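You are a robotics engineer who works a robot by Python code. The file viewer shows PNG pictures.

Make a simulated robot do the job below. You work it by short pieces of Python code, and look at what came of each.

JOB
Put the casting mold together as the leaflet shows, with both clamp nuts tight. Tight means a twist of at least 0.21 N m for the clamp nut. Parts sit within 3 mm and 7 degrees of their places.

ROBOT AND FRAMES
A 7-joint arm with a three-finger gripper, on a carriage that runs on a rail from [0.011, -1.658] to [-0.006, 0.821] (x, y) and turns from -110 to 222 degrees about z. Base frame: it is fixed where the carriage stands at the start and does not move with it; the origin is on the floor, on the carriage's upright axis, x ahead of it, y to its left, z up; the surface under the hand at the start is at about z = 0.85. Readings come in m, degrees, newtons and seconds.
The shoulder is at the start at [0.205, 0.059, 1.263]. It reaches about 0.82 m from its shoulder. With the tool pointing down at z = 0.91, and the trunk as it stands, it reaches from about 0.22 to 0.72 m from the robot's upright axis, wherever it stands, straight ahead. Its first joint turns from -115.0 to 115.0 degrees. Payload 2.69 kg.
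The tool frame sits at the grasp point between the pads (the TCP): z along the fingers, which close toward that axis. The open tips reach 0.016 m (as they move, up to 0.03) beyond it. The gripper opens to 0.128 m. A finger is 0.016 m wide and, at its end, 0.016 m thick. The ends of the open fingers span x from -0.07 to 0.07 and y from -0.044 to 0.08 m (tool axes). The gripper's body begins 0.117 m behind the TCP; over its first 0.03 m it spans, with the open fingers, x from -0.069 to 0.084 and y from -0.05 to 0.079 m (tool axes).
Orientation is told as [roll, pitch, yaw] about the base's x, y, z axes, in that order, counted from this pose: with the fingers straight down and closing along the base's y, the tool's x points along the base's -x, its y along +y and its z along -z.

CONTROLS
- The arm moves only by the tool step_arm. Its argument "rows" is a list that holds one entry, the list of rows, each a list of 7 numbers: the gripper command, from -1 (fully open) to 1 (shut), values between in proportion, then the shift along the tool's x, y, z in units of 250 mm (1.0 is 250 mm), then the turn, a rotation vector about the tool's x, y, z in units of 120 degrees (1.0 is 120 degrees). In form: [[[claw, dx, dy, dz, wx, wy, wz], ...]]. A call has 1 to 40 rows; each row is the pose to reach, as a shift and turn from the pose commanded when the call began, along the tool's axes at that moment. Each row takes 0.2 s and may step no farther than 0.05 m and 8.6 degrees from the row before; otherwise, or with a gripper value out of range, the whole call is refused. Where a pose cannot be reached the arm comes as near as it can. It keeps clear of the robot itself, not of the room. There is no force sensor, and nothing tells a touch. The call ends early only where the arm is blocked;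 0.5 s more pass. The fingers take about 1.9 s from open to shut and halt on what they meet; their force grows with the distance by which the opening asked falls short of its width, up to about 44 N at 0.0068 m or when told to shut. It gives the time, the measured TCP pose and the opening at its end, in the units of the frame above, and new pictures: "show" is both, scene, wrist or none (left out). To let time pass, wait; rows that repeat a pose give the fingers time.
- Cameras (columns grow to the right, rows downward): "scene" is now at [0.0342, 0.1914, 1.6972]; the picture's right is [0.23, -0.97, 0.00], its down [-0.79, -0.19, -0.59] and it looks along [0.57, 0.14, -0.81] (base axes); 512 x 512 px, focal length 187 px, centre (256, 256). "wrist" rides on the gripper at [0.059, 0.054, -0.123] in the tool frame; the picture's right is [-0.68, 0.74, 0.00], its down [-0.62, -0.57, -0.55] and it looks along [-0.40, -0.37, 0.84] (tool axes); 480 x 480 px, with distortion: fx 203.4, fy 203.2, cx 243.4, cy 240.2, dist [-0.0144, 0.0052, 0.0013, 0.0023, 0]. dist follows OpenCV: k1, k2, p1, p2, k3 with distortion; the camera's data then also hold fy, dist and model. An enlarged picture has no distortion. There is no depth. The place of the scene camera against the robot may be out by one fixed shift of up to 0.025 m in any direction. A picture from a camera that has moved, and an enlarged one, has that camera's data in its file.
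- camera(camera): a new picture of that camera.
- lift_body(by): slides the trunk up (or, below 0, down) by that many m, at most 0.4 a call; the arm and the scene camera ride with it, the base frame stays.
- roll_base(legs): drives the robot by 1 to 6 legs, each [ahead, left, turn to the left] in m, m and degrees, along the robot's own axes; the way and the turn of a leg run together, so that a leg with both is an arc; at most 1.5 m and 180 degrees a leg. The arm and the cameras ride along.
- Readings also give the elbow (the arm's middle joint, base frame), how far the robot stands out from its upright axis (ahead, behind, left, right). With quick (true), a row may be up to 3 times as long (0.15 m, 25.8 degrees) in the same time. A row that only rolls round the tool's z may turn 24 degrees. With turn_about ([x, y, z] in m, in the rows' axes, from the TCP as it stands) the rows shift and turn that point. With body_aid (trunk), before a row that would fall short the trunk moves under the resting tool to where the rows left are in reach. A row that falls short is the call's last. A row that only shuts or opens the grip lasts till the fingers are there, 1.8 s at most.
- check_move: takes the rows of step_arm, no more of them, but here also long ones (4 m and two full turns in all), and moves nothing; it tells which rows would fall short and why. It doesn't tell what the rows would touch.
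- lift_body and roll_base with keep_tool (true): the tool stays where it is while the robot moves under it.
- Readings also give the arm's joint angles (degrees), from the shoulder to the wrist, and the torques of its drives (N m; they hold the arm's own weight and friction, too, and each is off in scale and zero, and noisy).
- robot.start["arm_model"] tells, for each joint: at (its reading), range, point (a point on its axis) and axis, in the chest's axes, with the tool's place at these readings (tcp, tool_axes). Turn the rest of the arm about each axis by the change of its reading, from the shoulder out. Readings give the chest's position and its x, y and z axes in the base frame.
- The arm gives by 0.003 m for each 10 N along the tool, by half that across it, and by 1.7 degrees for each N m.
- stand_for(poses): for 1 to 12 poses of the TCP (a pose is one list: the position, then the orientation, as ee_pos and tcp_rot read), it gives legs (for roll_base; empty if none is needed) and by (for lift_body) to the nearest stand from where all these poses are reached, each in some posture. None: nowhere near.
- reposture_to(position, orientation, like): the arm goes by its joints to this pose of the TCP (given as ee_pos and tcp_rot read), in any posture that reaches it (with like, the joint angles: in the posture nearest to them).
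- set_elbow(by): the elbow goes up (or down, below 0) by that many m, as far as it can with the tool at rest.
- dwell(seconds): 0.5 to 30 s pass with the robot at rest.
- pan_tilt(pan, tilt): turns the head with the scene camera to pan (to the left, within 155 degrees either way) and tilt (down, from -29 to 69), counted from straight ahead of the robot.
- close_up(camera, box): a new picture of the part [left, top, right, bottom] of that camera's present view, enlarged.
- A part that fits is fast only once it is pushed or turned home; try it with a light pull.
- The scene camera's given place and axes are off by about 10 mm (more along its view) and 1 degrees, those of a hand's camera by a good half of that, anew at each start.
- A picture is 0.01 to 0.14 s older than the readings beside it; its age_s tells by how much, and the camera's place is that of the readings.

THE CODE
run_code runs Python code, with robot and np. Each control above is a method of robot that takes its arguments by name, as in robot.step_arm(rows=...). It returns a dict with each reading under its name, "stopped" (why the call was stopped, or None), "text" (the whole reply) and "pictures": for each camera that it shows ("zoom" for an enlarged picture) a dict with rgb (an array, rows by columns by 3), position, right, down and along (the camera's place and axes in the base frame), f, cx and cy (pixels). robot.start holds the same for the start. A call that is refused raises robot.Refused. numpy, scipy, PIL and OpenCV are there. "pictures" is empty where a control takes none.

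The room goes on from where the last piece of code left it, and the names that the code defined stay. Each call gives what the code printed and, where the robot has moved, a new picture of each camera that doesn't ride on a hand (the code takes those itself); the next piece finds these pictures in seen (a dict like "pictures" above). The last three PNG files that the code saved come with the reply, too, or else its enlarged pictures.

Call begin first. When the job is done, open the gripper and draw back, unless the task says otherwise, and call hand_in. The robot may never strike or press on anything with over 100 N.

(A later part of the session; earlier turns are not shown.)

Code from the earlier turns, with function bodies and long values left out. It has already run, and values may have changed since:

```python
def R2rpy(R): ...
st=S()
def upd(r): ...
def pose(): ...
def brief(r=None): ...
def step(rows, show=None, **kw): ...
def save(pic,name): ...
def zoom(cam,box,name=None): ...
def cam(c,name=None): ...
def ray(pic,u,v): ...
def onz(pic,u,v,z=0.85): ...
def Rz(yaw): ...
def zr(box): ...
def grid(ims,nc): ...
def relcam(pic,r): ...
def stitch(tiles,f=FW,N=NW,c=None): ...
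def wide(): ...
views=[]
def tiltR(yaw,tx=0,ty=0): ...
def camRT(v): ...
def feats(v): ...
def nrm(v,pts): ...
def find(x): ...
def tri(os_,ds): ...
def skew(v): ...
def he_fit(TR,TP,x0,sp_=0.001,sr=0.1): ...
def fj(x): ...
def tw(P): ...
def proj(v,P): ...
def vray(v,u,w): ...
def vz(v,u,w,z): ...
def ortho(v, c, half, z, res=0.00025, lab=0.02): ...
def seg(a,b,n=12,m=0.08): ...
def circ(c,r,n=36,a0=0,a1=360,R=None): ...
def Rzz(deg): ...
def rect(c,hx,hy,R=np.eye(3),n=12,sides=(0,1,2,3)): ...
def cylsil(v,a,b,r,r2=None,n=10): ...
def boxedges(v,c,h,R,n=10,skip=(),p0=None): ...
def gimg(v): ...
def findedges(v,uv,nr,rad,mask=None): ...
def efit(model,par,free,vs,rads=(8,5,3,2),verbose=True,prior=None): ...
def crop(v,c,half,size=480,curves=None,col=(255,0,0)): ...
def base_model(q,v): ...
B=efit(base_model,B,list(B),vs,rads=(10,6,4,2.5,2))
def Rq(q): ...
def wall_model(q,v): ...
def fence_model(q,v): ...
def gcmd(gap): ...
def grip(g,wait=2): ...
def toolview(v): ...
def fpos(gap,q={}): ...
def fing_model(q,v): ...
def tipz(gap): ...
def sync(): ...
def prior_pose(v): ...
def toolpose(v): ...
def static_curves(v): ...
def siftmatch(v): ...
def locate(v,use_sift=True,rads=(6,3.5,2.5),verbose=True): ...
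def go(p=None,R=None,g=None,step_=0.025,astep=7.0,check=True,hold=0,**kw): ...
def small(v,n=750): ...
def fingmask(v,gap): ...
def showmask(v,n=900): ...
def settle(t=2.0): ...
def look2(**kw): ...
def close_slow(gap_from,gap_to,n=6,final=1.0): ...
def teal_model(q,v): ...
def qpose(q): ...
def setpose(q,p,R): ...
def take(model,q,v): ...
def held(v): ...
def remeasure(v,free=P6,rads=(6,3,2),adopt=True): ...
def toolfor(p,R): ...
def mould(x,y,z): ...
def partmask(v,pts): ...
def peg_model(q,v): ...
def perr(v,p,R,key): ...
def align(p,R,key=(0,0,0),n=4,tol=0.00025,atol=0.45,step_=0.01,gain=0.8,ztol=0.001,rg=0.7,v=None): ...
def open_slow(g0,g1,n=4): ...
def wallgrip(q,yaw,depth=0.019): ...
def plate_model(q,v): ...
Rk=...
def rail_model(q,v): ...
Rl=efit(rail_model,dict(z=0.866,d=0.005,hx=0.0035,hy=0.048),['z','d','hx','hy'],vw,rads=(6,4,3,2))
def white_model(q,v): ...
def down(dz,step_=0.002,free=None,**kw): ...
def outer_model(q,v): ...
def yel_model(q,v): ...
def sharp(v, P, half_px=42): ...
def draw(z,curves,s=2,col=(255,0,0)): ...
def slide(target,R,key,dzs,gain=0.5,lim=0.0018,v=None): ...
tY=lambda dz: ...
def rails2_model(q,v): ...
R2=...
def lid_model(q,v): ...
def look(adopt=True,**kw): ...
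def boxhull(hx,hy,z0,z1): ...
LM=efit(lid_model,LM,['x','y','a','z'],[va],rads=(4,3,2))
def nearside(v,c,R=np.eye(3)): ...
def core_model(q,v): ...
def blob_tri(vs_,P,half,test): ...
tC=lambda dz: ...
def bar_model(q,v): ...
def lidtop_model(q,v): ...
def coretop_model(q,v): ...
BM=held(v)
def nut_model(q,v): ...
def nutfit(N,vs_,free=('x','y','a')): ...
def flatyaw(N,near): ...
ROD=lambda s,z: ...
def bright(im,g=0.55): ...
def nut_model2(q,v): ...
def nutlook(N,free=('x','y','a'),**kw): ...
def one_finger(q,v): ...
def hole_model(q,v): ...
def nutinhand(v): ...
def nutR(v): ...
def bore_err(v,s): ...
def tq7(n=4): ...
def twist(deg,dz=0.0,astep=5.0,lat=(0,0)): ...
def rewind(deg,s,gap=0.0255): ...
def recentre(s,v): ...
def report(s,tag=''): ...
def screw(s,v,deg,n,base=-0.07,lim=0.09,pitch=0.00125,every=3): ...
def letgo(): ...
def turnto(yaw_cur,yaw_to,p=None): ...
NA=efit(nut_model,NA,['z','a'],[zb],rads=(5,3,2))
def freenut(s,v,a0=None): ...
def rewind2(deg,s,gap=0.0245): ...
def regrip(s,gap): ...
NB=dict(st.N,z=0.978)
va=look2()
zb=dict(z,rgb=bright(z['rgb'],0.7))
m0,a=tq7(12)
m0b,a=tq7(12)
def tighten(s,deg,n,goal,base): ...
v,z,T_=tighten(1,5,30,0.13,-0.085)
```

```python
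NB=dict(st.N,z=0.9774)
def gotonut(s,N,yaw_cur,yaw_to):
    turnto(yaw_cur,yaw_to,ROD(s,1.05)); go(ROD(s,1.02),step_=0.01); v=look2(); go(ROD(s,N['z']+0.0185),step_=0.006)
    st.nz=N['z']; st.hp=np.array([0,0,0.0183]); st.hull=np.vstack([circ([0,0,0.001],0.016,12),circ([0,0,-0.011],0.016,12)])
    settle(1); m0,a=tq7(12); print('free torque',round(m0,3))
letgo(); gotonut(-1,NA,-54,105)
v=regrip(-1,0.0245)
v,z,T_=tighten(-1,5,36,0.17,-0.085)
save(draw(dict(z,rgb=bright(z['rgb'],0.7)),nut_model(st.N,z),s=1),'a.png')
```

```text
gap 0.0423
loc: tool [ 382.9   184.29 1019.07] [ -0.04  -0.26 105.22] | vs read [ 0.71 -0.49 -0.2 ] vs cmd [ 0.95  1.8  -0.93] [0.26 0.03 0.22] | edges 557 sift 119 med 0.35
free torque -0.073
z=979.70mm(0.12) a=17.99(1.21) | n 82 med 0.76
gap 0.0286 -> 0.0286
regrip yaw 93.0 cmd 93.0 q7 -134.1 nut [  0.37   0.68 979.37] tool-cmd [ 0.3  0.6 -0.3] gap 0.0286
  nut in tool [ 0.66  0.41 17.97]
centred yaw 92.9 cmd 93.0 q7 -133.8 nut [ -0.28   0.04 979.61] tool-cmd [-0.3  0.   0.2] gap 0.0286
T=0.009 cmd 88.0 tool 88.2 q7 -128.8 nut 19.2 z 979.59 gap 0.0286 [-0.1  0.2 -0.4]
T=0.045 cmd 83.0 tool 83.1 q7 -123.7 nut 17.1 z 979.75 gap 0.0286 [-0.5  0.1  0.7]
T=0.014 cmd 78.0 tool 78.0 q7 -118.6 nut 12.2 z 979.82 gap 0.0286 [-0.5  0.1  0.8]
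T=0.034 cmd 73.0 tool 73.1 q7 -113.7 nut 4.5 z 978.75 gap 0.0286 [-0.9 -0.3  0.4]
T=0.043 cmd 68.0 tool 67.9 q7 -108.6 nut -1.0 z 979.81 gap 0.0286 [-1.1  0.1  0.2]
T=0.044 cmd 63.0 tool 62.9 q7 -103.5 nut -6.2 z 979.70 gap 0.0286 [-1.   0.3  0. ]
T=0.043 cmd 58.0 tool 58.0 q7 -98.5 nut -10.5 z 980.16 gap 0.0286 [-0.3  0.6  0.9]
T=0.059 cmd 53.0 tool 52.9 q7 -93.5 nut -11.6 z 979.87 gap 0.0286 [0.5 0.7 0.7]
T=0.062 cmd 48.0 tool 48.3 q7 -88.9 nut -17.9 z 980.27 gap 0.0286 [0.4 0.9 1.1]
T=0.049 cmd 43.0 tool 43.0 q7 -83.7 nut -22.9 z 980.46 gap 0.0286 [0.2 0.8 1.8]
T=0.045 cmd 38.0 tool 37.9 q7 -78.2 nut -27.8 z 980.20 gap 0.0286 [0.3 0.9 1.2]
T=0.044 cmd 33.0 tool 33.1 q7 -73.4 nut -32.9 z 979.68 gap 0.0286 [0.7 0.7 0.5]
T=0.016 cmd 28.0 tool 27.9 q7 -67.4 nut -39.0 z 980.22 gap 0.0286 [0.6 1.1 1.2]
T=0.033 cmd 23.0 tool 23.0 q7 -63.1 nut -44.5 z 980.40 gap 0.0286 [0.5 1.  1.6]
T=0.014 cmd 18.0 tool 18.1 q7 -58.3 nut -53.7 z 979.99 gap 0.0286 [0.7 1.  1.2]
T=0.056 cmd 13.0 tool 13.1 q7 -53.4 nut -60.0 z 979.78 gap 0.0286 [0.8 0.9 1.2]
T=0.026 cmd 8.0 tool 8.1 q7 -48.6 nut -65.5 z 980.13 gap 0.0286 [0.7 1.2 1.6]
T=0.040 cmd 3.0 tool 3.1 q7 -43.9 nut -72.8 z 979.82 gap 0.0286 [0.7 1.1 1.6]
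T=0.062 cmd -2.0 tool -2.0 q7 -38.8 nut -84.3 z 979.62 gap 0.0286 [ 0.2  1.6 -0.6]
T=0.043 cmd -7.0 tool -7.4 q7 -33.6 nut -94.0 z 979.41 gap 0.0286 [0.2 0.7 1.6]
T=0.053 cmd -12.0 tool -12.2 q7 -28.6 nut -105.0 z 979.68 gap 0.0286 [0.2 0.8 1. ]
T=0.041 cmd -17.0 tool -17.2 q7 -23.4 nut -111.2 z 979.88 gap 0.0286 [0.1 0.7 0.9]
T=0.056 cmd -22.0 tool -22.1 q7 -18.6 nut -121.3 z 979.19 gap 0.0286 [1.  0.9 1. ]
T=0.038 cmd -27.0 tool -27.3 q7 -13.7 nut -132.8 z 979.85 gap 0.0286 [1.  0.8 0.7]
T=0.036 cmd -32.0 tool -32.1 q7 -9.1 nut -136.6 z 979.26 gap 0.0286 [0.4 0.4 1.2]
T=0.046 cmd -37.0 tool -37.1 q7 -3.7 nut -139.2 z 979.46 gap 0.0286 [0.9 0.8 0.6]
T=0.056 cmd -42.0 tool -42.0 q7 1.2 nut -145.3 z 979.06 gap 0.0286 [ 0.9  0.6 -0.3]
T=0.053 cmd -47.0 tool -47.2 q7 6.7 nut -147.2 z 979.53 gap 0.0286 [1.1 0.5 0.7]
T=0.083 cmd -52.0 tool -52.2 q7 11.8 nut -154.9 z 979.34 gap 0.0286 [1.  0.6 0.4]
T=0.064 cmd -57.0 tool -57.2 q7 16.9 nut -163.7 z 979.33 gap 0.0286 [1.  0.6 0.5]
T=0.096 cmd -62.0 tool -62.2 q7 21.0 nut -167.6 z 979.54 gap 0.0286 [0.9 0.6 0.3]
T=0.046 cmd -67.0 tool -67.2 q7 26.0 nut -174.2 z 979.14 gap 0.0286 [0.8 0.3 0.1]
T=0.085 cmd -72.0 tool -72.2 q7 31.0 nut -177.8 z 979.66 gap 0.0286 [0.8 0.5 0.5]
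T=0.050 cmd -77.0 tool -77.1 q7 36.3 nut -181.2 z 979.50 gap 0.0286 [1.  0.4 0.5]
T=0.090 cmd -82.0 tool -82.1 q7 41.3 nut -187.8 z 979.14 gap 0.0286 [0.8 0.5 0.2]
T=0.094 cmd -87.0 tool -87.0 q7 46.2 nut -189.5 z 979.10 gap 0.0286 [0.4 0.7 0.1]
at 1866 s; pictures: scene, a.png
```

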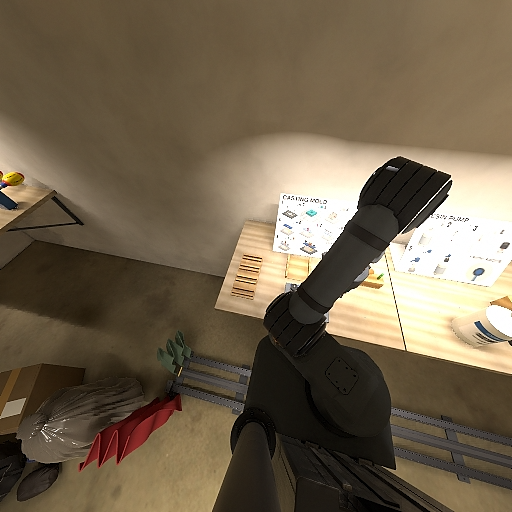

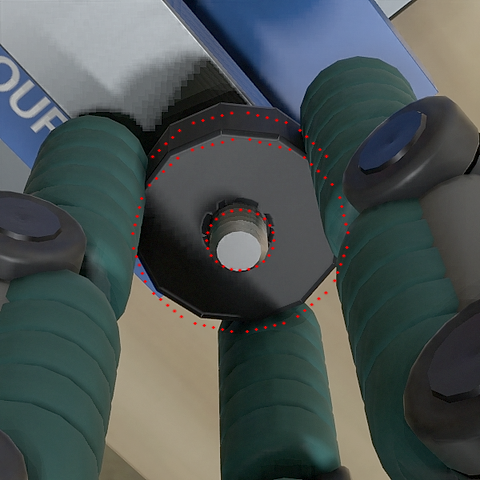

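```python
letgo(); turnto(-87,43,[0.44,0.255,1.06]); grip(-1)
ex_=st.extra; st.extra=[(plate_model,Rk),(rail_model,Rl),(rails2_model,R2)]
_sc=static_curves
static_curves=lambda v: sum([m(q,v) for m,q in st.extra],[])
va=look2(); go([0.47,0.33,1.05],Rz(-5)); vb=look2(); go([0.47,0.17,1.05],Rz(95)); vc_=look2()
static_curves=_sc; st.extra=ex_
V3=[va,vb,vc_]
Bn=efit(base_model,B,['x','y','a'],V3,rads=(6,3,2)); print('was',B['x'],B['y'],B['a'])
Ln=efit(lidtop_model,LM,['x','y','z','a','ax','ay'],V3,rads=(6,3,2)); print('was',LM['x'],LM['y'],LM['z'],LM['a'])
Bmn=efit(bar_model,BM,['x','y','z','a','ax'],V3,rads=(6,3,2))
NAn=efit(nut_model,dict(NA,z=0.9785),['x','y','z','a'],V3,rads=(5,3,2)); NBn=efit(nut_model,NB,['x','y','z','a'],V3,rads=(5,3,2)); print(ROD(-1,0),ROD(1,0))
save(crop(va,mould(0,0,0.94),0.12,1100,base_model(Bn,va)+lidtop_model(Ln,va)+bar_model(Bmn,va)+nut_model(NAn,va)+nut_model(NBn,va)),'a.png')
```

```text
gap 0.0425
loc: tool [ 439.5   253.27 1061.59] [-0.22 -0.07 42.91] | vs read [ 0.42 -0.23  0.48] vs cmd [-0.5  -1.73  1.59] [-0.11 -0.2  -0.09] | edges 214 sift 411 med 0.14
loc: tool [ 471.26  329.32 1049.99] [-0.06  0.15 -5.03] | vs read [ 0.45 -0.52  0.29] vs cmd [ 1.26 -0.68 -0.01] [-0.05  0.15 -0.03] | edges 270 sift 228 med 0.2
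loc: tool [ 469.15  171.38 1049.11] [ 0.21 -0.11 94.8 ] | vs read [0.38 0.43 0.35] vs cmd [-0.85  1.38 -0.89] [ 0.09  0.22 -0.2 ] | edges 350 sift 237 med 0.21
x=381.24mm(0.06) y=254.54mm(0.06) a=0.19(0.05) | n 222 med 0.45
was 0.38152254463908664 0.2544584529618945 0.3417014591977479
x=381.13mm(0.04) y=253.58mm(0.03) z=942.44mm(0.10) a=0.21(0.03) ax=-0.23(0.10) ay=-0.06(0.29) | n 443 med 0.21
was 0.3820237058307956 0.25391542769463543 0.9429172454883736 0.16194018957786424
x=380.38mm(0.05) y=253.97mm(0.07) z=962.27mm(0.20) a=0.90(0.06) ax=-3.15(0.23) | n 340 med 0.5
x=381.86mm(0.06) y=182.77mm(0.10) z=978.86mm(0.27) a=119.53(1.40) | n 106 med 0.38
x=381.05mm(0.05) y=326.50mm(0.05) z=977.71mm(0.13) a=-154.21(0.95) | n 209 med 0.43
[0.382  0.1825 0.    ] [0.3811 0.3264 0.    ]
at 1888 s; pictures: scene, a.png
```

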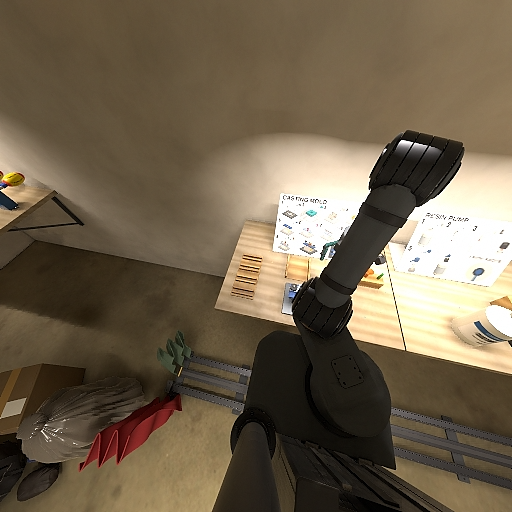

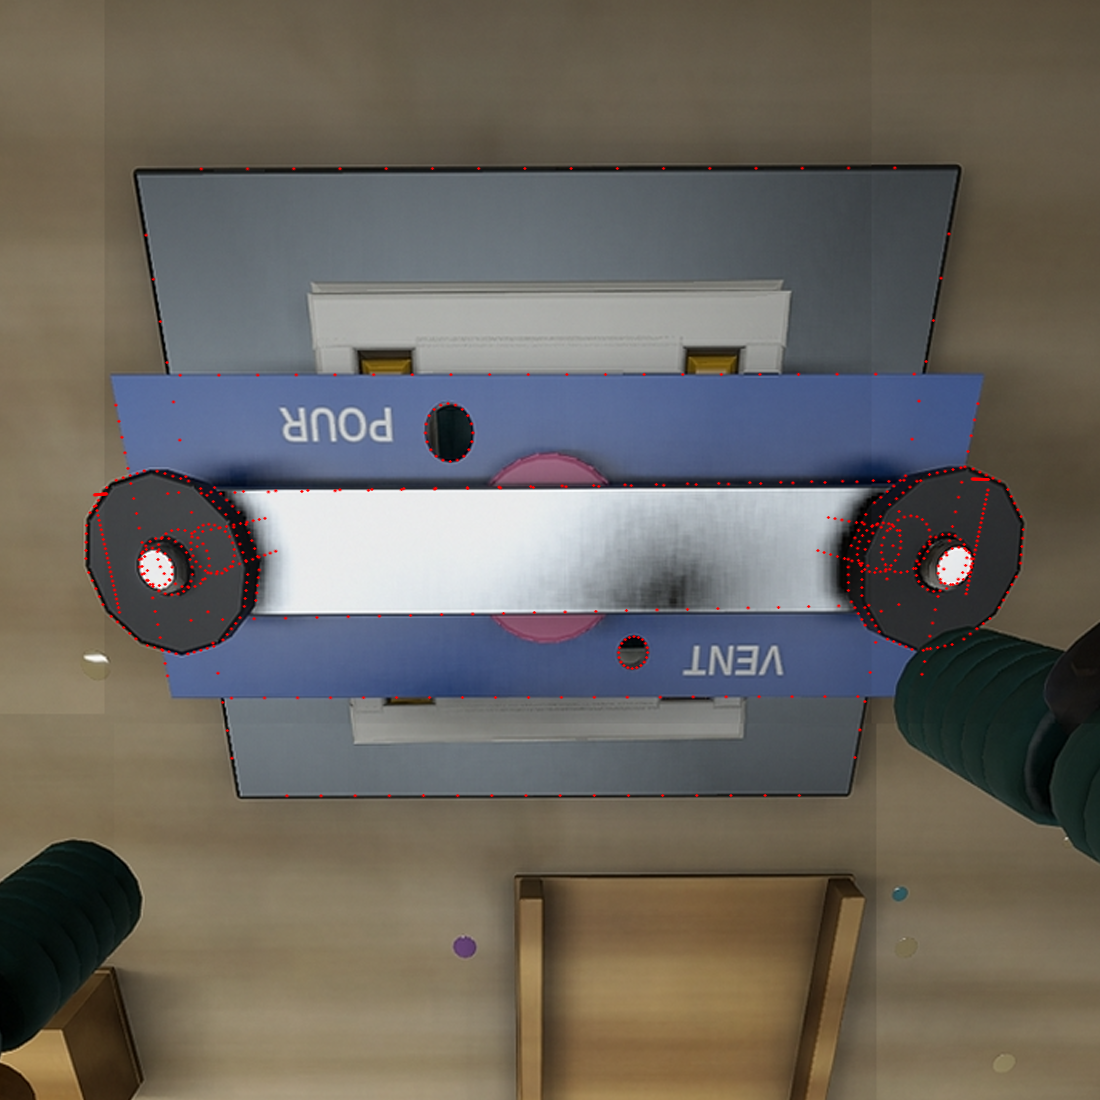

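```python
LM.update(Ln); LM.update(ax=0,ay=0)
def lid_vis(q,v):
    cs=lid_model(q,v); return cs[:12]+cs[-2:]
st.extra=[(plate_model,Rk),(rail_model,Rl),(outer_model,None),(rails2_model,R2),(lid_vis,LM)]
def base_model(q,v): return rect(np.array([q['x'],q['y'],q['zb']]),q['bx'],q['by'],Rzz(q['a']),24)+[circ(np.array([q['x'],q['y'],q['zr']])+Rzz(q['a'])@[0,s*q['ry'],0],q['rt'],16) for s in(1,-1)]
NA.update(z=0.9788,a=NAn['a']); NB.update(z=0.9777,a=NBn['a'])
grip(gcmd(0.040)); gotonut(-1,NA,95,105)
v=regrip(-1,0.0235)
v,z,T_=tighten(-1,6,36,0.22,-0.08)
save(draw(dict(z,rgb=bright(z['rgb'],0.7)),nut_model(st.N,z),s=1),'a.png')
```

```text
loc: tool [ 381.5   182.35 1019.48] [ -0.13   0.06 105.1 ] | vs read [0.06 0.37 0.37] vs cmd [-0.45 -0.13 -0.52] [-0.02 -0.14  0.1 ] | edges 422 sift 123 med 0.25
free torque -0.078
z=979.00mm(0.08) a=-0.63(0.97) | n 90 med 0.54
gap 0.0278 -> 0.0278
regrip yaw 104.7 cmd 104.4 q7 -144.4 nut [ -0.41  -0.12 978.66] tool-cmd [-0.4 -0.1 -0.3] gap 0.0274
  nut in tool [-0.01 -0.43 17.97]
centred yaw 104.7 cmd 104.4 q7 -144.6 nut [ -0.05  -0.   978.96] tool-cmd [-0.1 -0.   0.3] gap 0.0274
T=0.054 cmd 98.4 tool 98.6 q7 -138.6 nut -6.8 z 978.94 gap 0.0274 [-0.1 -0.   0.5]
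T=0.069 cmd 92.4 tool 92.6 q7 -132.8 nut -12.4 z 978.90 gap 0.0274 [-0.2 -0.   0.6]
T=0.058 cmd 86.4 tool 86.8 q7 -127.2 nut -18.0 z 978.81 gap 0.0274 [-0.4 -0.   0.5]
T=0.060 cmd 80.4 tool 80.6 q7 -120.4 nut -23.8 z 978.80 gap 0.0274 [-0.4  0.   0.6]
T=0.088 cmd 74.4 tool 74.5 q7 -114.7 nut -29.6 z 978.72 gap 0.0274 [-0.4 -0.   0.6]
T=0.086 cmd 68.4 tool 68.4 q7 -108.8 nut -35.2 z 978.82 gap 0.0274 [-0.4  0.1  0.7]
T=0.094 cmd 62.4 tool 62.4 q7 -102.9 nut -42.8 z 978.70 gap 0.0274 [-0.4  0.1  0.7]
T=0.091 cmd 56.4 tool 56.4 q7 -96.9 nut -48.1 z 978.84 gap 0.0274 [-0.5  0.2  0.9]
T=0.114 cmd 50.4 tool 50.5 q7 -90.9 nut -55.1 z 978.71 gap 0.0274 [-0.3  0.2  0.6]
T=0.296 cmd 44.4 tool 44.9 q7 -85.4 nut -58.3 z 978.72 gap 0.0283 [-0.2  0.4  0.7]
at 1954 s; pictures: scene, a.png
```

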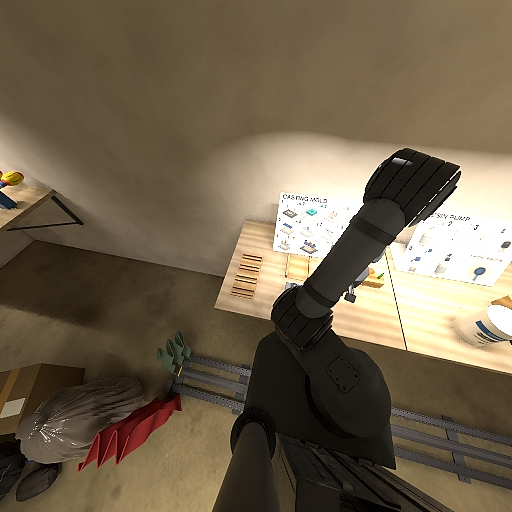

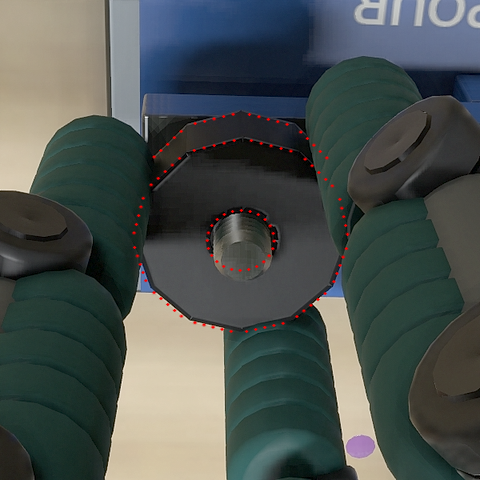

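```python
print(tq7(8))
v,z,T_=tighten(-1,1.5,8,0.41,-0.08)
print(tq7(8))
save(draw(dict(z,rgb=bright(z['rgb'],0.7)),nut_model(st.N,z),s=1),'a.png')
```

```text
(np.float64(0.15000000000000002), [0.19, 0.13, 0.13, 0.2, 0.17, 0.17, 0.13, 0.08])
T=0.384 cmd 42.9 tool 43.5 q7 -84.1 nut -58.5 z 978.66 gap 0.0279 [-0.1  0.3  0.6]
T=0.484 cmd 41.4 tool 42.2 q7 -82.6 nut -58.0 z 978.73 gap 0.0281 [-0.   0.3  0.6]
(np.float64(0.27625), [0.41, 0.31, 0.25, 0.35, 0.24, 0.31, 0.15, 0.19])
at 1970 s; pictures: scene, a.png
```

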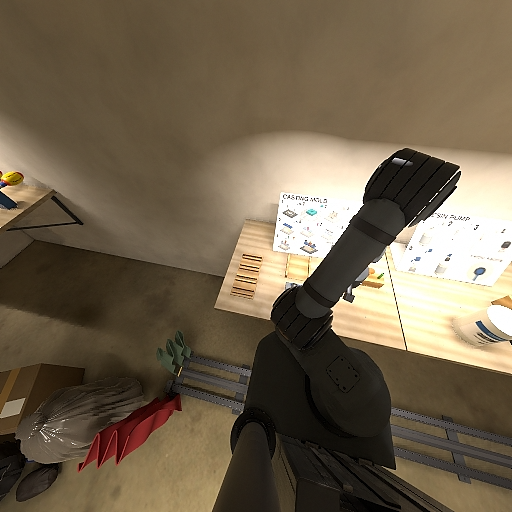

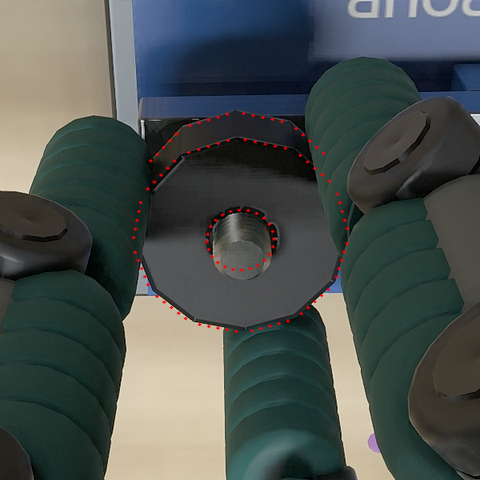

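```python
NA.update(a=st.N['a'],z=0.9787)
letgo(); gotonut(1,NB,41,120)
v=regrip(1,0.0235)
v,z,T_=tighten(1,3,50,0.27,-0.08)
save(draw(dict(z,rgb=bright(z['rgb'],0.7)),nut_model(st.N,z),s=1),'a.png')
```

```text
gap 0.0422
loc: tool [ 380.03  326.13 1021.21] [ -0.15  -0.17 120.18] | vs read [0.53 0.45 0.73] vs cmd [-1.07 -0.3   1.21] [ 0.22 -0.05  0.18] | edges 490 sift 49 med 0.35
free torque -0.101
z=977.64mm(0.12) a=25.58(1.04) | n 93 med 0.48
gap 0.0283 -> 0.0283
regrip yaw 100.5 cmd 100.6 q7 -113.1 nut [  0.19   0.58 977.51] tool-cmd [ 0.2  0.6 -0.1] gap 0.0283
  nut in tool [ 0.53  0.29 18.18]
centred yaw 100.6 cmd 100.6 q7 -112.4 nut [  0.01   0.02 977.62] tool-cmd [0.  0.1 0.3] gap 0.0283
T=0.151 cmd 97.6 tool 97.6 q7 -109.3 nut 24.4 z 977.56 gap 0.0283 [0.3 0.3 0.2]
T=0.188 cmd 94.6 tool 94.8 q7 -106.8 nut 21.4 z 977.55 gap 0.0287 [0.3 0.1 0.3]
T=0.236 cmd 91.6 tool 91.8 q7 -103.4 nut 20.5 z 977.76 gap 0.0287 [0.4 0.1 0.4]
T=0.271 cmd 88.6 tool 88.9 q7 -100.2 nut 17.5 z 977.66 gap 0.0287 [ 0.4 -0.2  0.3]
at 2013 s; pictures: scene, a.png
```

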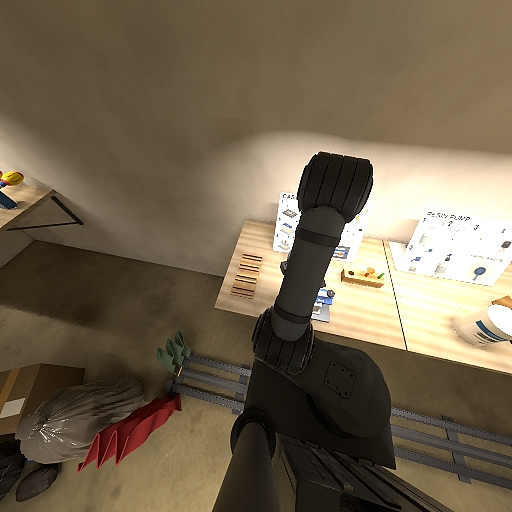

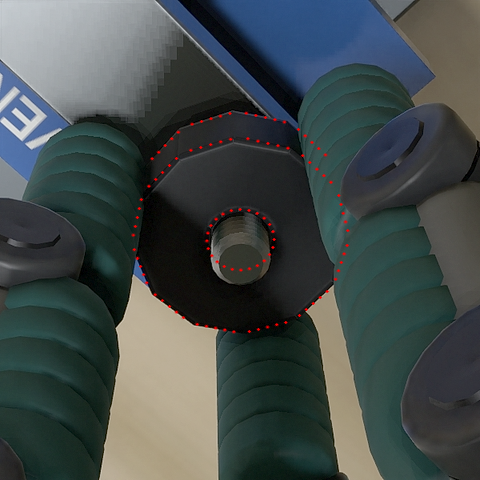

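```python
v,z,T_=tighten(1,2,25,0.42,-0.085)
print(tq7(8))
save(draw(dict(z,rgb=bright(z['rgb'],0.7)),nut_model(st.N,z),s=1),'a.png')
```

```text
T=0.241 cmd 86.6 tool 86.7 q7 -98.9 nut 17.2 z 977.85 gap 0.0287 [ 0.4 -0.3  0.3]
T=0.254 cmd 84.6 tool 84.7 q7 -97.2 nut 17.0 z 977.87 gap 0.0287 [ 0.4 -0.3  0.4]
T=0.270 cmd 82.6 tool 82.7 q7 -94.9 nut 14.8 z 977.93 gap 0.0287 [ 0.4 -0.3  0.3]
T=0.268 cmd 80.6 tool 81.0 q7 -92.6 nut 13.3 z 977.85 gap 0.0287 [ 0.4 -0.3  0.3]
T=0.240 cmd 78.6 tool 78.7 q7 -90.4 nut 11.4 z 977.69 gap 0.0287 [ 0.3 -0.5  0.3]
T=0.266 cmd 76.6 tool 76.9 q7 -88.8 nut 9.8 z 977.90 gap 0.0287 [ 0.3 -0.3  0.3]
T=0.396 cmd 74.6 tool 75.2 q7 -87.3 nut 8.9 z 977.96 gap 0.0287 [ 0.3 -0.4  0.3]
T=0.415 cmd 72.6 tool 73.4 q7 -85.2 nut 7.2 z 977.91 gap 0.0287 [ 0.1 -0.4  0.3]
T=0.374 cmd 70.6 tool 71.0 q7 -83.5 nut 8.0 z 977.83 gap 0.0284 [-0.1 -0.8  0.3]
T=0.426 cmd 68.6 tool 69.2 q7 -81.3 nut 7.5 z 977.81 gap 0.0284 [-0.2 -0.8  0.3]
(np.float64(0.26375000000000004), [0.29, 0.21, 0.34, 0.24, 0.28, 0.19, 0.37, 0.19])
at 2057 s; pictures: scene, a.png
```

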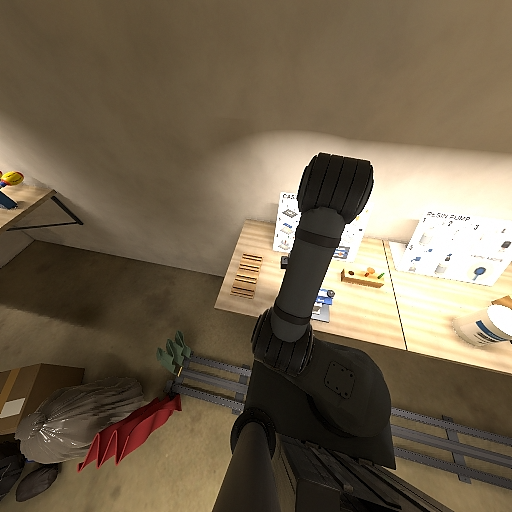

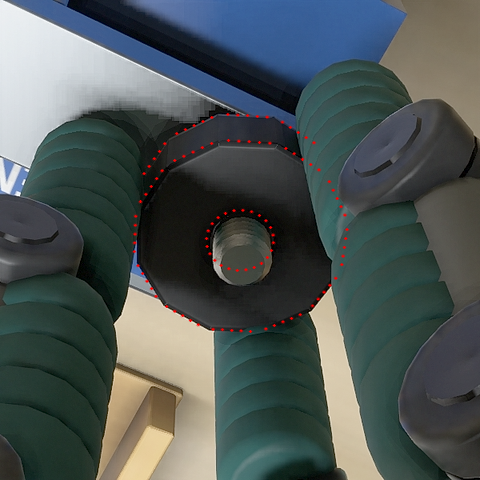

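```python
go(st.cp+[0,0,0.0003]); open_slow(0.0255,0.040,3); st.hp[:2]=0; twist(-30,astep=8)
st.nz=0.9777
v=regrip(1,0.0); print(st.g, tq7(6))
v,z,T_=tighten(1,1.5,14,0.58,-0.085)
print(tq7(6))
save(draw(dict(z,rgb=bright(z['rgb'],0.7)),nut_model(st.N,z),s=1),'a.png')
```

```text
gap 0.0395
z=978.22mm(0.10) a=8.23(1.16) | n 89 med 0.67
gap 0.0285 -> 0.0285
regrip yaw 83.2 cmd 83.2 q7 -97.5 nut [  0.46   0.55 978.49] tool-cmd [0.4 0.5 0.1] gap 0.0285
  nut in tool [ 0.6   0.39 18.45]
centred yaw 83.2 cmd 83.2 q7 -97.0 nut [  0.     0.02 978.24] tool-cmd [0.  0.  0.3] gap 0.0285
1.0 (np.float64(-0.17666666666666667), [-0.08, -0.25, -0.11, -0.08, -0.3, -0.24])
T=0.394 cmd 81.7 tool 82.3 q7 -95.4 nut 8.9 z 978.01 gap 0.0285 [0.2 0.2 0.2]
T=0.547 cmd 80.2 tool 81.1 q7 -93.6 nut 9.1 z 977.80 gap 0.0285 [0.2 0.1 0.1]
T=0.561 cmd 78.7 tool 79.5 q7 -91.0 nut 8.7 z 977.98 gap 0.0284 [0.2 0.2 0.3]
T=0.610 cmd 77.2 tool 78.1 q7 -92.0 nut 8.2 z 977.95 gap 0.0284 [ 0.2 -0.4  0.2]
(np.float64(0.4166666666666667), [0.4, 0.35, 0.52, 0.34, 0.49, 0.4])
at 2091 s; pictures: scene, a.png
```

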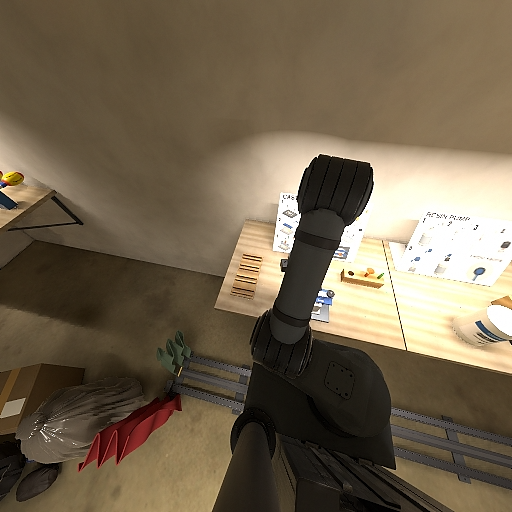

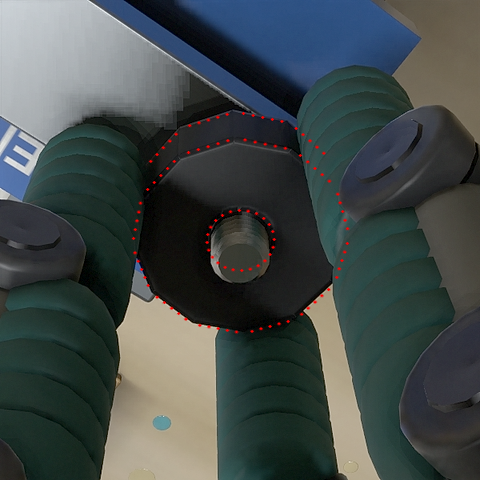

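```python
NB.update(a=st.N['a'],z=0.978)
letgo(); gotonut(-1,NA,77,75)
v=regrip(-1,0.0); print(st.g, tq7(6))
v,z,T_=tighten(-1,1.2,14,0.48,-0.085)
print(tq7(6))
save(draw(dict(z,rgb=bright(z['rgb'],0.7)),nut_model(st.N,z),s=1),'a.png')
```

```text
gap 0.0425
loc: tool [ 380.62  183.44 1020.06] [-0.47  0.1  74.85] | vs read [0.05 0.67 0.26] vs cmd [-1.33  0.95  0.06] [-0.22 -0.43 -0.15] | edges 255 sift 97 med 0.24
free torque -0.088
z=978.69mm(0.10) a=3.91(1.17) | n 88 med 0.93
gap 0.0283 -> 0.0283
regrip yaw 79.1 cmd 78.9 q7 -118.8 nut [  0.37   0.58 978.37] tool-cmd [ 0.5  0.6 -0.3] gap 0.0283
  nut in tool [ 0.64  0.25 17.99]
centred yaw 79.1 cmd 78.9 q7 -118.5 nut [  0.01   0.01 978.69] tool-cmd [0.  0.  0.3] gap 0.0283
1.0 (np.float64(-0.10666666666666669), [-0.16, -0.14, 0.0, -0.12, -0.03, -0.19])
T=0.423 cmd 77.7 tool 78.4 q7 -118.3 nut 3.5 z 978.59 gap 0.0283 [0.  0.  0.2]
T=0.565 cmd 76.5 tool 77.6 q7 -118.5 nut 3.4 z 978.63 gap 0.0283 [-0.  -0.1  0.3]
(np.float64(0.445), [0.49, 0.51, 0.44, 0.35, 0.48, 0.4])
at 2129 s; pictures: scene, a.png
```

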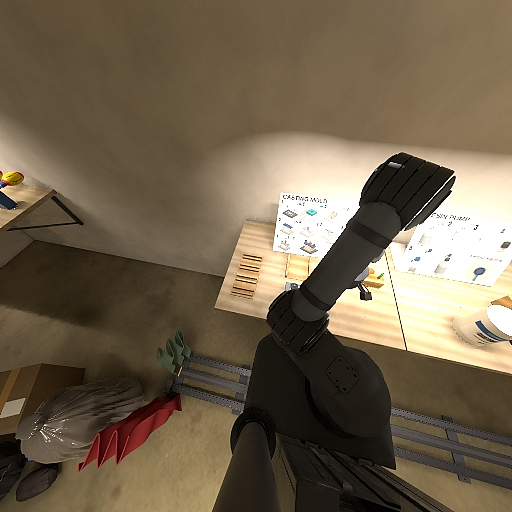

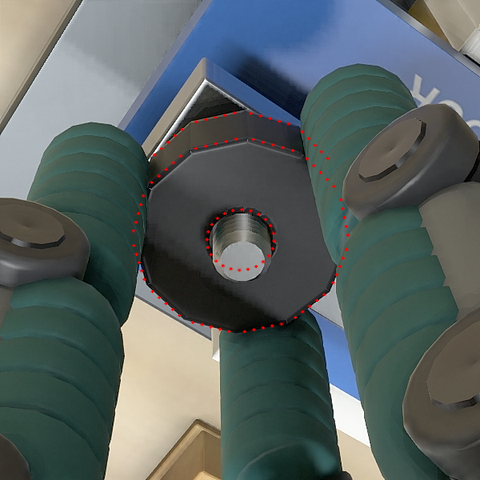

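```python
NA.update(a=st.N['a'])
letgo(); grip(-1)
go([0.44,0.255,1.06],Rz(43)); va=look2(); go([0.45,0.30,1.05],Rz(10)); vb=look2()
LM.update(efit(lid_vis,LM,['x','y','a'],[va,vb],rads=(5,3,2)))
vv=[]
for p_,y_ in [([0.47,0.12,1.04],5),([0.47,-0.02,1.02],43),([0.50,-0.10,1.02],85)]:
    go(p_,Rz(y_)); vv.append(look2())
vf=vv+[views[i] for i in (3,4,5,17,18)]
Xg=blob_tri(vf,np.array([0.54,-0.05,0.93]),0.04,lambda a:(a[...,1]>130)&(a[...,1]-a[...,0]>50)); print(Xg)
Xo=blob_tri(vf,np.array([0.54,0.01,0.93]),0.04,lambda a:(a[...,0]>130)&(a[...,0]-a[...,1]>70)); print(Xo)
save(grid([crop(x_,[0.54,-0.01,0.91],0.075,500) for x_ in vf[:6]],3),'a.png')
```

```text
gap 0.0415
loc: tool [ 438.74  254.63 1061.  ] [ 0.16  0.09 43.36] | vs read [ 0.21 -0.62  0.17] vs cmd [-1.26 -0.37  1.  ] [0.05 0.18 0.36] | edges 436 sift 388 med 0.17
loc: tool [ 452.12  299.35 1049.29] [-0.02  0.02  9.84] | vs read [-0.12 -0.36  0.14] vs cmd [ 2.12 -0.65 -0.71] [-0.02  0.01 -0.16] | edges 424 sift 288 med 0.21
x=381.17mm(0.05) y=253.55mm(0.08) a=0.10(0.07) | n 164 med 0.37
  note: reading is off the command by [-3.8  1.3 -0.2]
loc: tool [ 467.1   121.61 1038.94] [ 0.17 -0.1   4.73] | vs read [ 0.21 -0.34 -0.53] vs cmd [-2.9   1.61 -1.06] [ 0.17 -0.08 -0.27] | edges 232 sift 163 med 0.24
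  note: reading is off the command by [ 3.5 -1.6 -1.3]
loc: tool [ 472.79  -21.01 1020.39] [-0.17  0.18 43.22] | vs read [ 0.03  0.82 -0.4 ] vs cmd [ 2.79 -1.01  0.39] [-0.25  0.01  0.22] | edges 56 sift 161 med 0.19
loc: tool [ 498.67 -100.07 1019.61] [ 0.15 -0.27 84.81] | vs read [-0.25  0.33  0.77] vs cmd [-1.33 -0.07 -0.39] [ 0.29  0.13 -0.19] | edges 70 sift 78 med 0.29
[ 0.5481 -0.0544  0.9427]
[0.5474 0.0004 0.9475]
at 2153 s; pictures: scene, a.png
```

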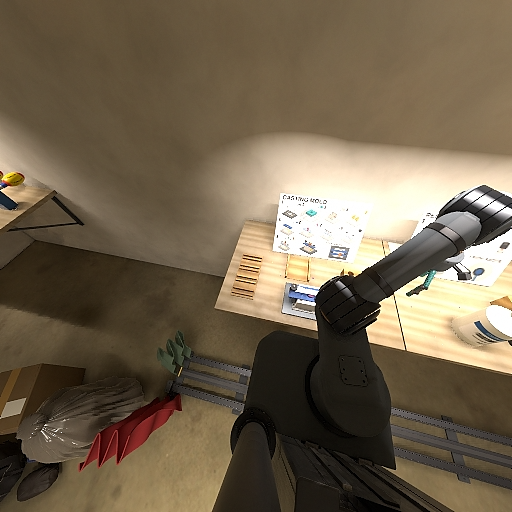

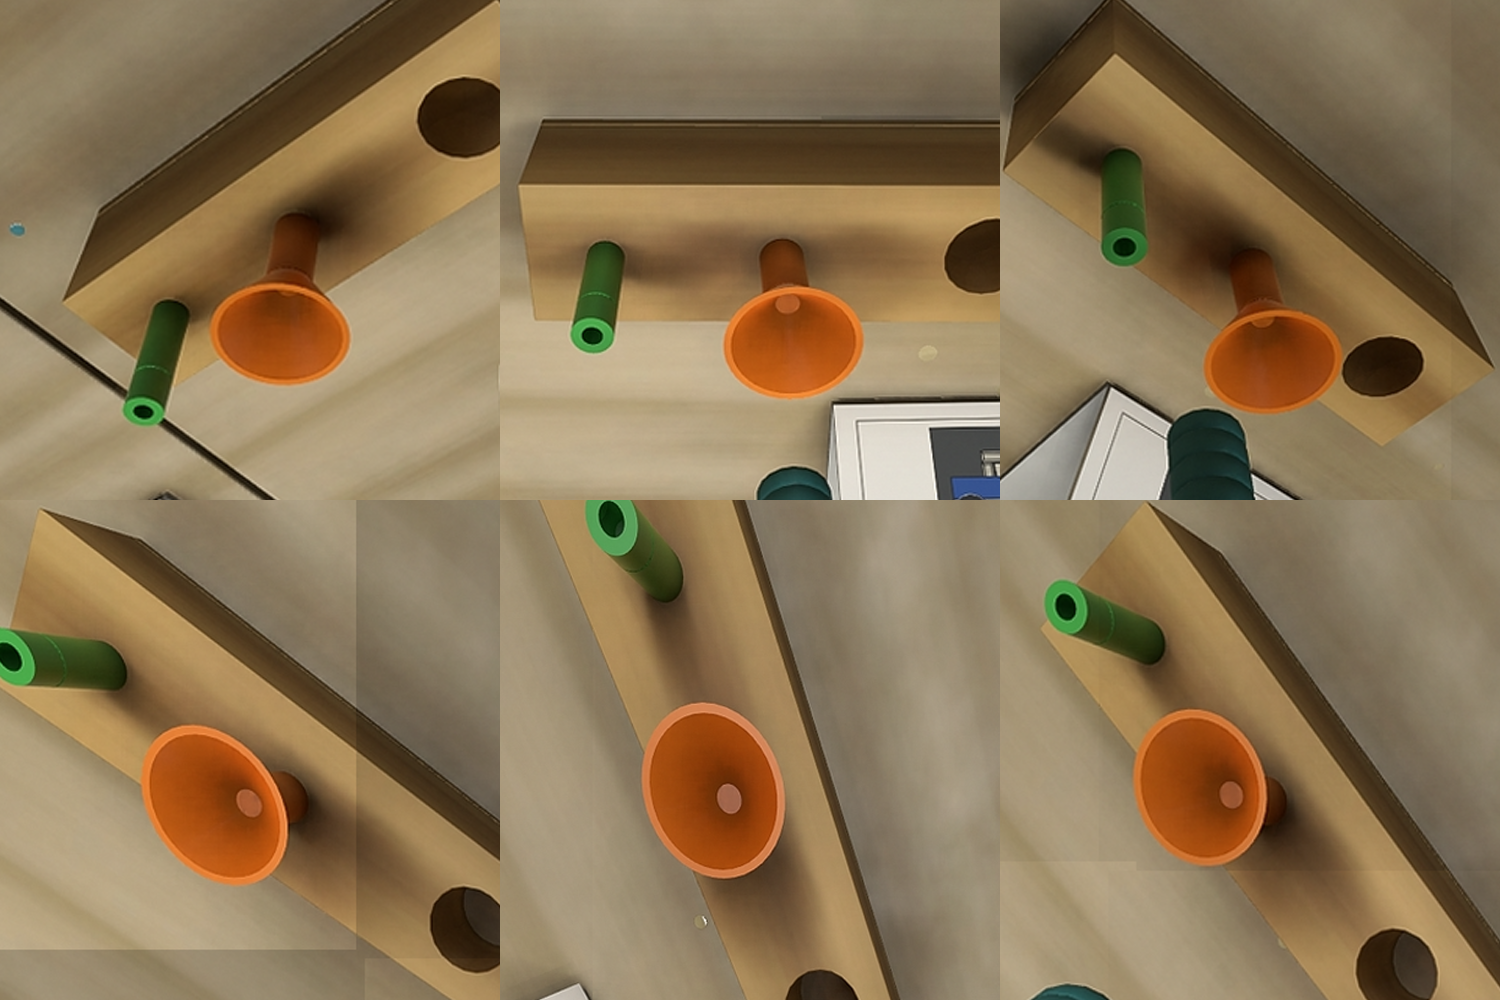

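```python
def vent_model(q,v):
    R=Rq(q); c=np.array([q['x'],q['y'],q['z']]); P=lambda h:c-R@[0,0,h]; a=nearside(v,c,R)
    cs=[circ(c,q['r'],28,R=R),circ(c,q['ri'],16,R=R),circ(P(q['h']),q['r'],14,a-70,a+70,R=R)]+cylsil(v,c,P(q['h']),q['r'],n=20)
    if q.get('hs'): cs+=[circ(P(q['h']+q['hs']),q['rs'],10,a-70,a+70,R=R)]+cylsil(v,P(q['h']+q['hs']*0.55),P(q['h']+q['hs']),q['rs'],n=6)
    return cs
def fun_model(q,v):
    R=Rq(q); c=np.array([q['x'],q['y'],q['z']]); P=lambda h:c-R@[0,0,h]; a=nearside(v,c,R)
    cs=[circ(c,q['r'],48,R=R),circ(c,q['ri'],36,R=R),circ(P(q['h']),q['rn'],14,a-70,a+70,R=R)]+cylsil(v,P(q['h']*0.62),P(q['h']),q['rn'],n=12)
    if q.get('hs'): cs+=[circ(P(q['h']+q['hs']),q['rs'],10,a-70,a+70,R=R)]+cylsil(v,P(q['h']+q['hs']*0.55),P(q['h']+q['hs']),q['rs'],n=6)
    return cs
def holder_model(q,v): return boxedges(v,[q['x'],q['y'],(q['z']+0.8504)/2],[q['hx'],q['hy'],(q['z']-0.8504)/2],Rq(q),n=20)
Hd=efit(holder_model,dict(x=0.5465,y=0.008,z=0.896,a=0.35,hx=0.023,hy=0.088),['x','y','z','a','hx','hy'],vf,rads=(16,10,5,3,2))
Vt=efit(vent_model,dict(x=Xg[0],y=Xg[1],z=Xg[2],a=0,ax=0,ay=0,r=0.0055,ri=0.003,h=Xg[2]-Hd['z']),['x','y','z','r','ri','h','ax','ay'],vf,rads=(5,3,2))
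Fn=efit(fun_model,dict(x=Xo[0],y=Xo[1],z=0.950,a=0,ax=0,ay=0,r=0.018,ri=0.016,rn=0.007,h=0.950-Hd['z']),['x','y','z'],vf,rads=(8,5))
Fn=efit(fun_model,Fn,['x','y','z','r','ri','h','rn','ax','ay'],vf,rads=(5,3,2))
save(grid([crop(x_,[0.54,-0.01,0.91],0.09,600,holder_model(Hd,x_)+vent_model(Vt,x_)+fun_model(Fn,x_)) for x_ in vf[:4]],2),'a.png')
```

```text
x=547.91mm(0.04) y=8.00mm(0.03) z=900.27mm(0.09) a=0.35(0.02) hx=24.81mm(0.04) hy=87.37mm(0.04) | n 1158 med 0.2
x=548.33mm(0.06) y=-54.41mm(0.05) z=942.66mm(0.11) r=5.89mm(0.02) ri=2.86mm(0.04) h=41.57mm(0.26) ax=0.03(0.14) ay=-0.03(0.15) | n 789 med 0.18
x=548.37mm(0.06) y=0.22mm(0.05) z=947.86mm(0.11) | n 924 med 1.28
x=548.01mm(0.04) y=0.57mm(0.03) z=946.64mm(0.07) r=18.95mm(0.03) ri=16.92mm(0.03) h=45.83mm(0.28) rn=6.83mm(0.06) ax=-0.05(0.09) ay=-0.04(0.14) | n 912 med 0.13
at 2153 s; pictures: a.png
```

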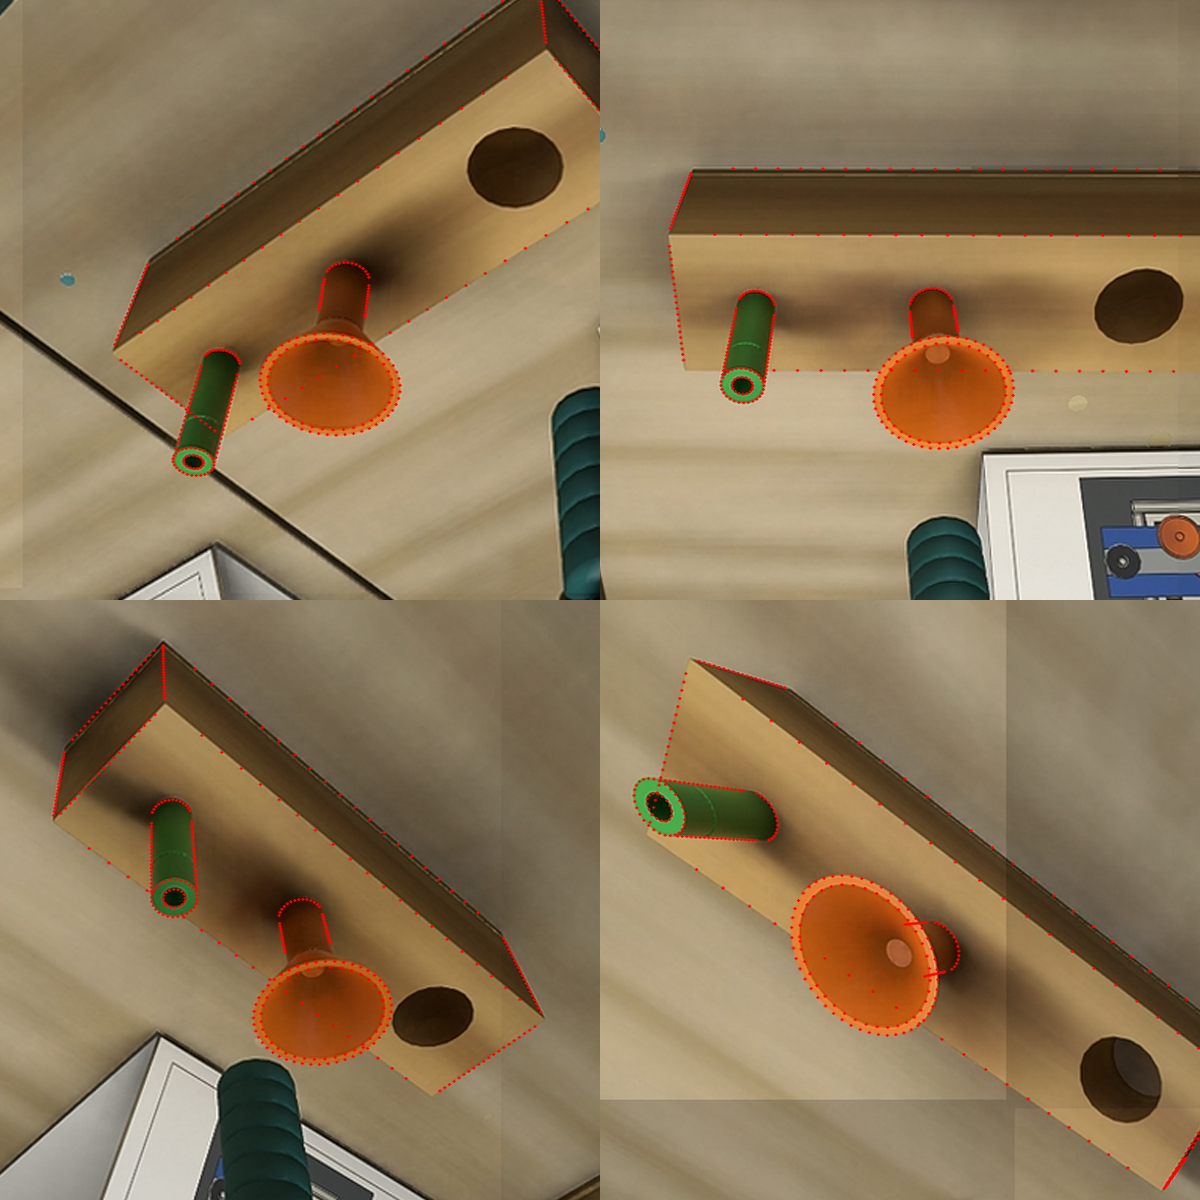

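```python
base_extra=[(plate_model,Rk),(rail_model,Rl),(outer_model,None),(rails2_model,R2),(lid_vis,LM),(holder_model,Hd)]
st.extra=base_extra+[(fun_model,Fn),(vent_model,Vt)]
Rg=Rz(60); pg=np.array([Vt['x'],Vt['y'],Vt['z']-0.0175+0.0295])
go([0.52,-0.07,1.03],Rg); grip(gcmd(0.025)); go([pg[0],pg[1],1.02],Rg); go(pg+[0,0,0.032],Rg,step_=0.01); v=look2()
go(pg+[0,0,0.021],st.cR,step_=0.006); v=look2()
go(pg+[0,0,0.006],st.cR,step_=0.004); v=look2()
go(pg,st.cR,step_=0.003); v=look2()
z=sharp(v,qpose(Vt)[0]-[0,0,0.015]); save(draw(z,vent_model(Vt,z)),'a.png')
```

```text
loc: tool [549.41 -54.39 986.81] [-0.22 -0.1  60.14] | vs read [0.3  0.02 1.04] vs cmd [1.07 0.02 0.15] [-0.02 -0.24  0.14] | edges 259 sift 24 med 0.17
loc: tool [547.77 -54.01 976.51] [-0.2  -0.09 60.14] | vs read [-0.18  0.38 -0.45] vs cmd [-0.56  0.4   0.86] [-0.    0.02  0.01] | edges 210 sift 23 med 0.17
loc: tool [548.41 -54.48 959.94] [-0.21 -0.1  60.15] | vs read [0.13 0.31 0.35] vs cmd [ 0.07 -0.07 -0.71] [ 0.01 -0.01  0.01] | edges 208 sift 25 med 0.22
loc: tool [548.22 -54.34 954.85] [-0.22 -0.06 60.14] | vs read [ 0.19 -0.63  0.13] vs cmd [-0.11  0.06  0.19] [-0.04  0.01 -0.01] | edges 199 sift 26 med 0.26
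at 2169 s; pictures: scene, a.png
```

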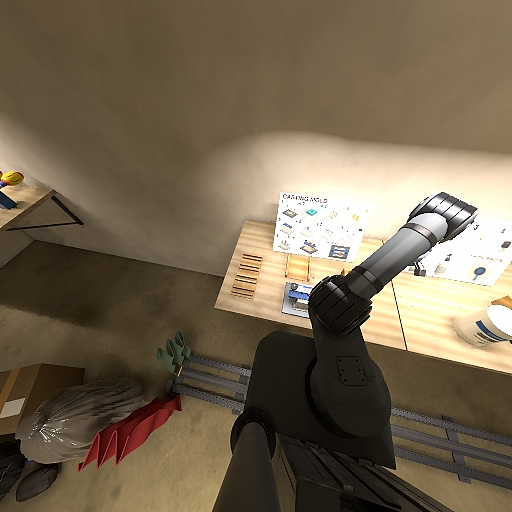

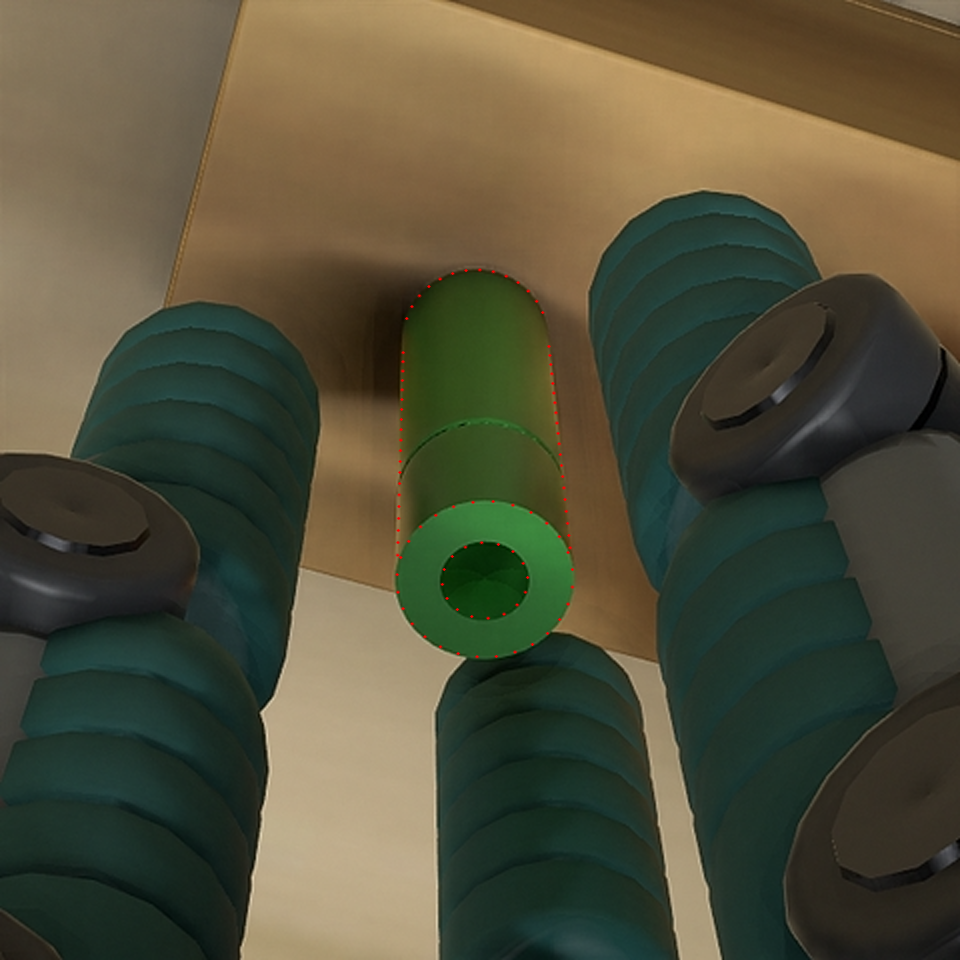

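```python
st.extra=base_extra+[(fun_model,Fn)]
close_slow(0.025,0.0075,9,final=None)
v=look2(); z=sharp(v,qpose(Vt)[0]-[0,0,0.015]); q=efit(vent_model,Vt,['x','y','ax','ay'],[z],rads=(8,4,2)); take(vent_model,q,v)
go(st.cp+[0,0,0.006],step_=0.0015); v=look2()
go(st.cp+[0,0,0.030],step_=0.003); v=look2()
z=sharp(v,qpose(held(v))[0]-[0,0,0.025]); q=efit(vent_model,held(v),['x','y','ax','ay'],[z],rads=(6,4,2)); take(vent_model,q,v)
save(draw(z,vent_model(q,z)),'a.png')
```

```text
gap 0.0116 -> 0.0116
loc: tool [548.27 -54.29 954.75] [-0.21 -0.07 60.15] | vs read [ 0.19 -0.58  0.03] vs cmd [ 0.05  0.05 -0.1 ] [0.01 0.01 0.  ] | edges 125 sift 18 med 0.17
x=548.48mm(0.07) y=-53.80mm(0.08) ax=-0.82(0.17) ay=0.13(0.14) | n 81 med 0.58
in hand [-0.51  0.11 12.09] [ -0.77   0.35 -60.15]
loc: tool [548.59 -54.81 960.59] [-0.18 -0.11 60.16] | vs read [0.52 0.17 0.11] vs cmd [ 0.32 -0.52 -0.16] [0.05 0.   0.01] | edges 142 sift 19 med 0.15
loc: tool [548.41 -55.21 990.91] [-0.18 -0.07 60.12] | vs read [-0.27  0.    0.38] vs cmd [-0.18 -0.39  0.33] [-0.04  0.02 -0.04] | edges 226 sift 12 med 0.27
x=548.60mm(0.06) y=-54.81mm(0.06) ax=-0.61(0.14) ay=0.05(0.17) | n 77 med 0.71
in hand [-0.43  0.07 12.09] [ -0.58   0.24 -60.15]
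at 2181 s; pictures: scene, a.png
```

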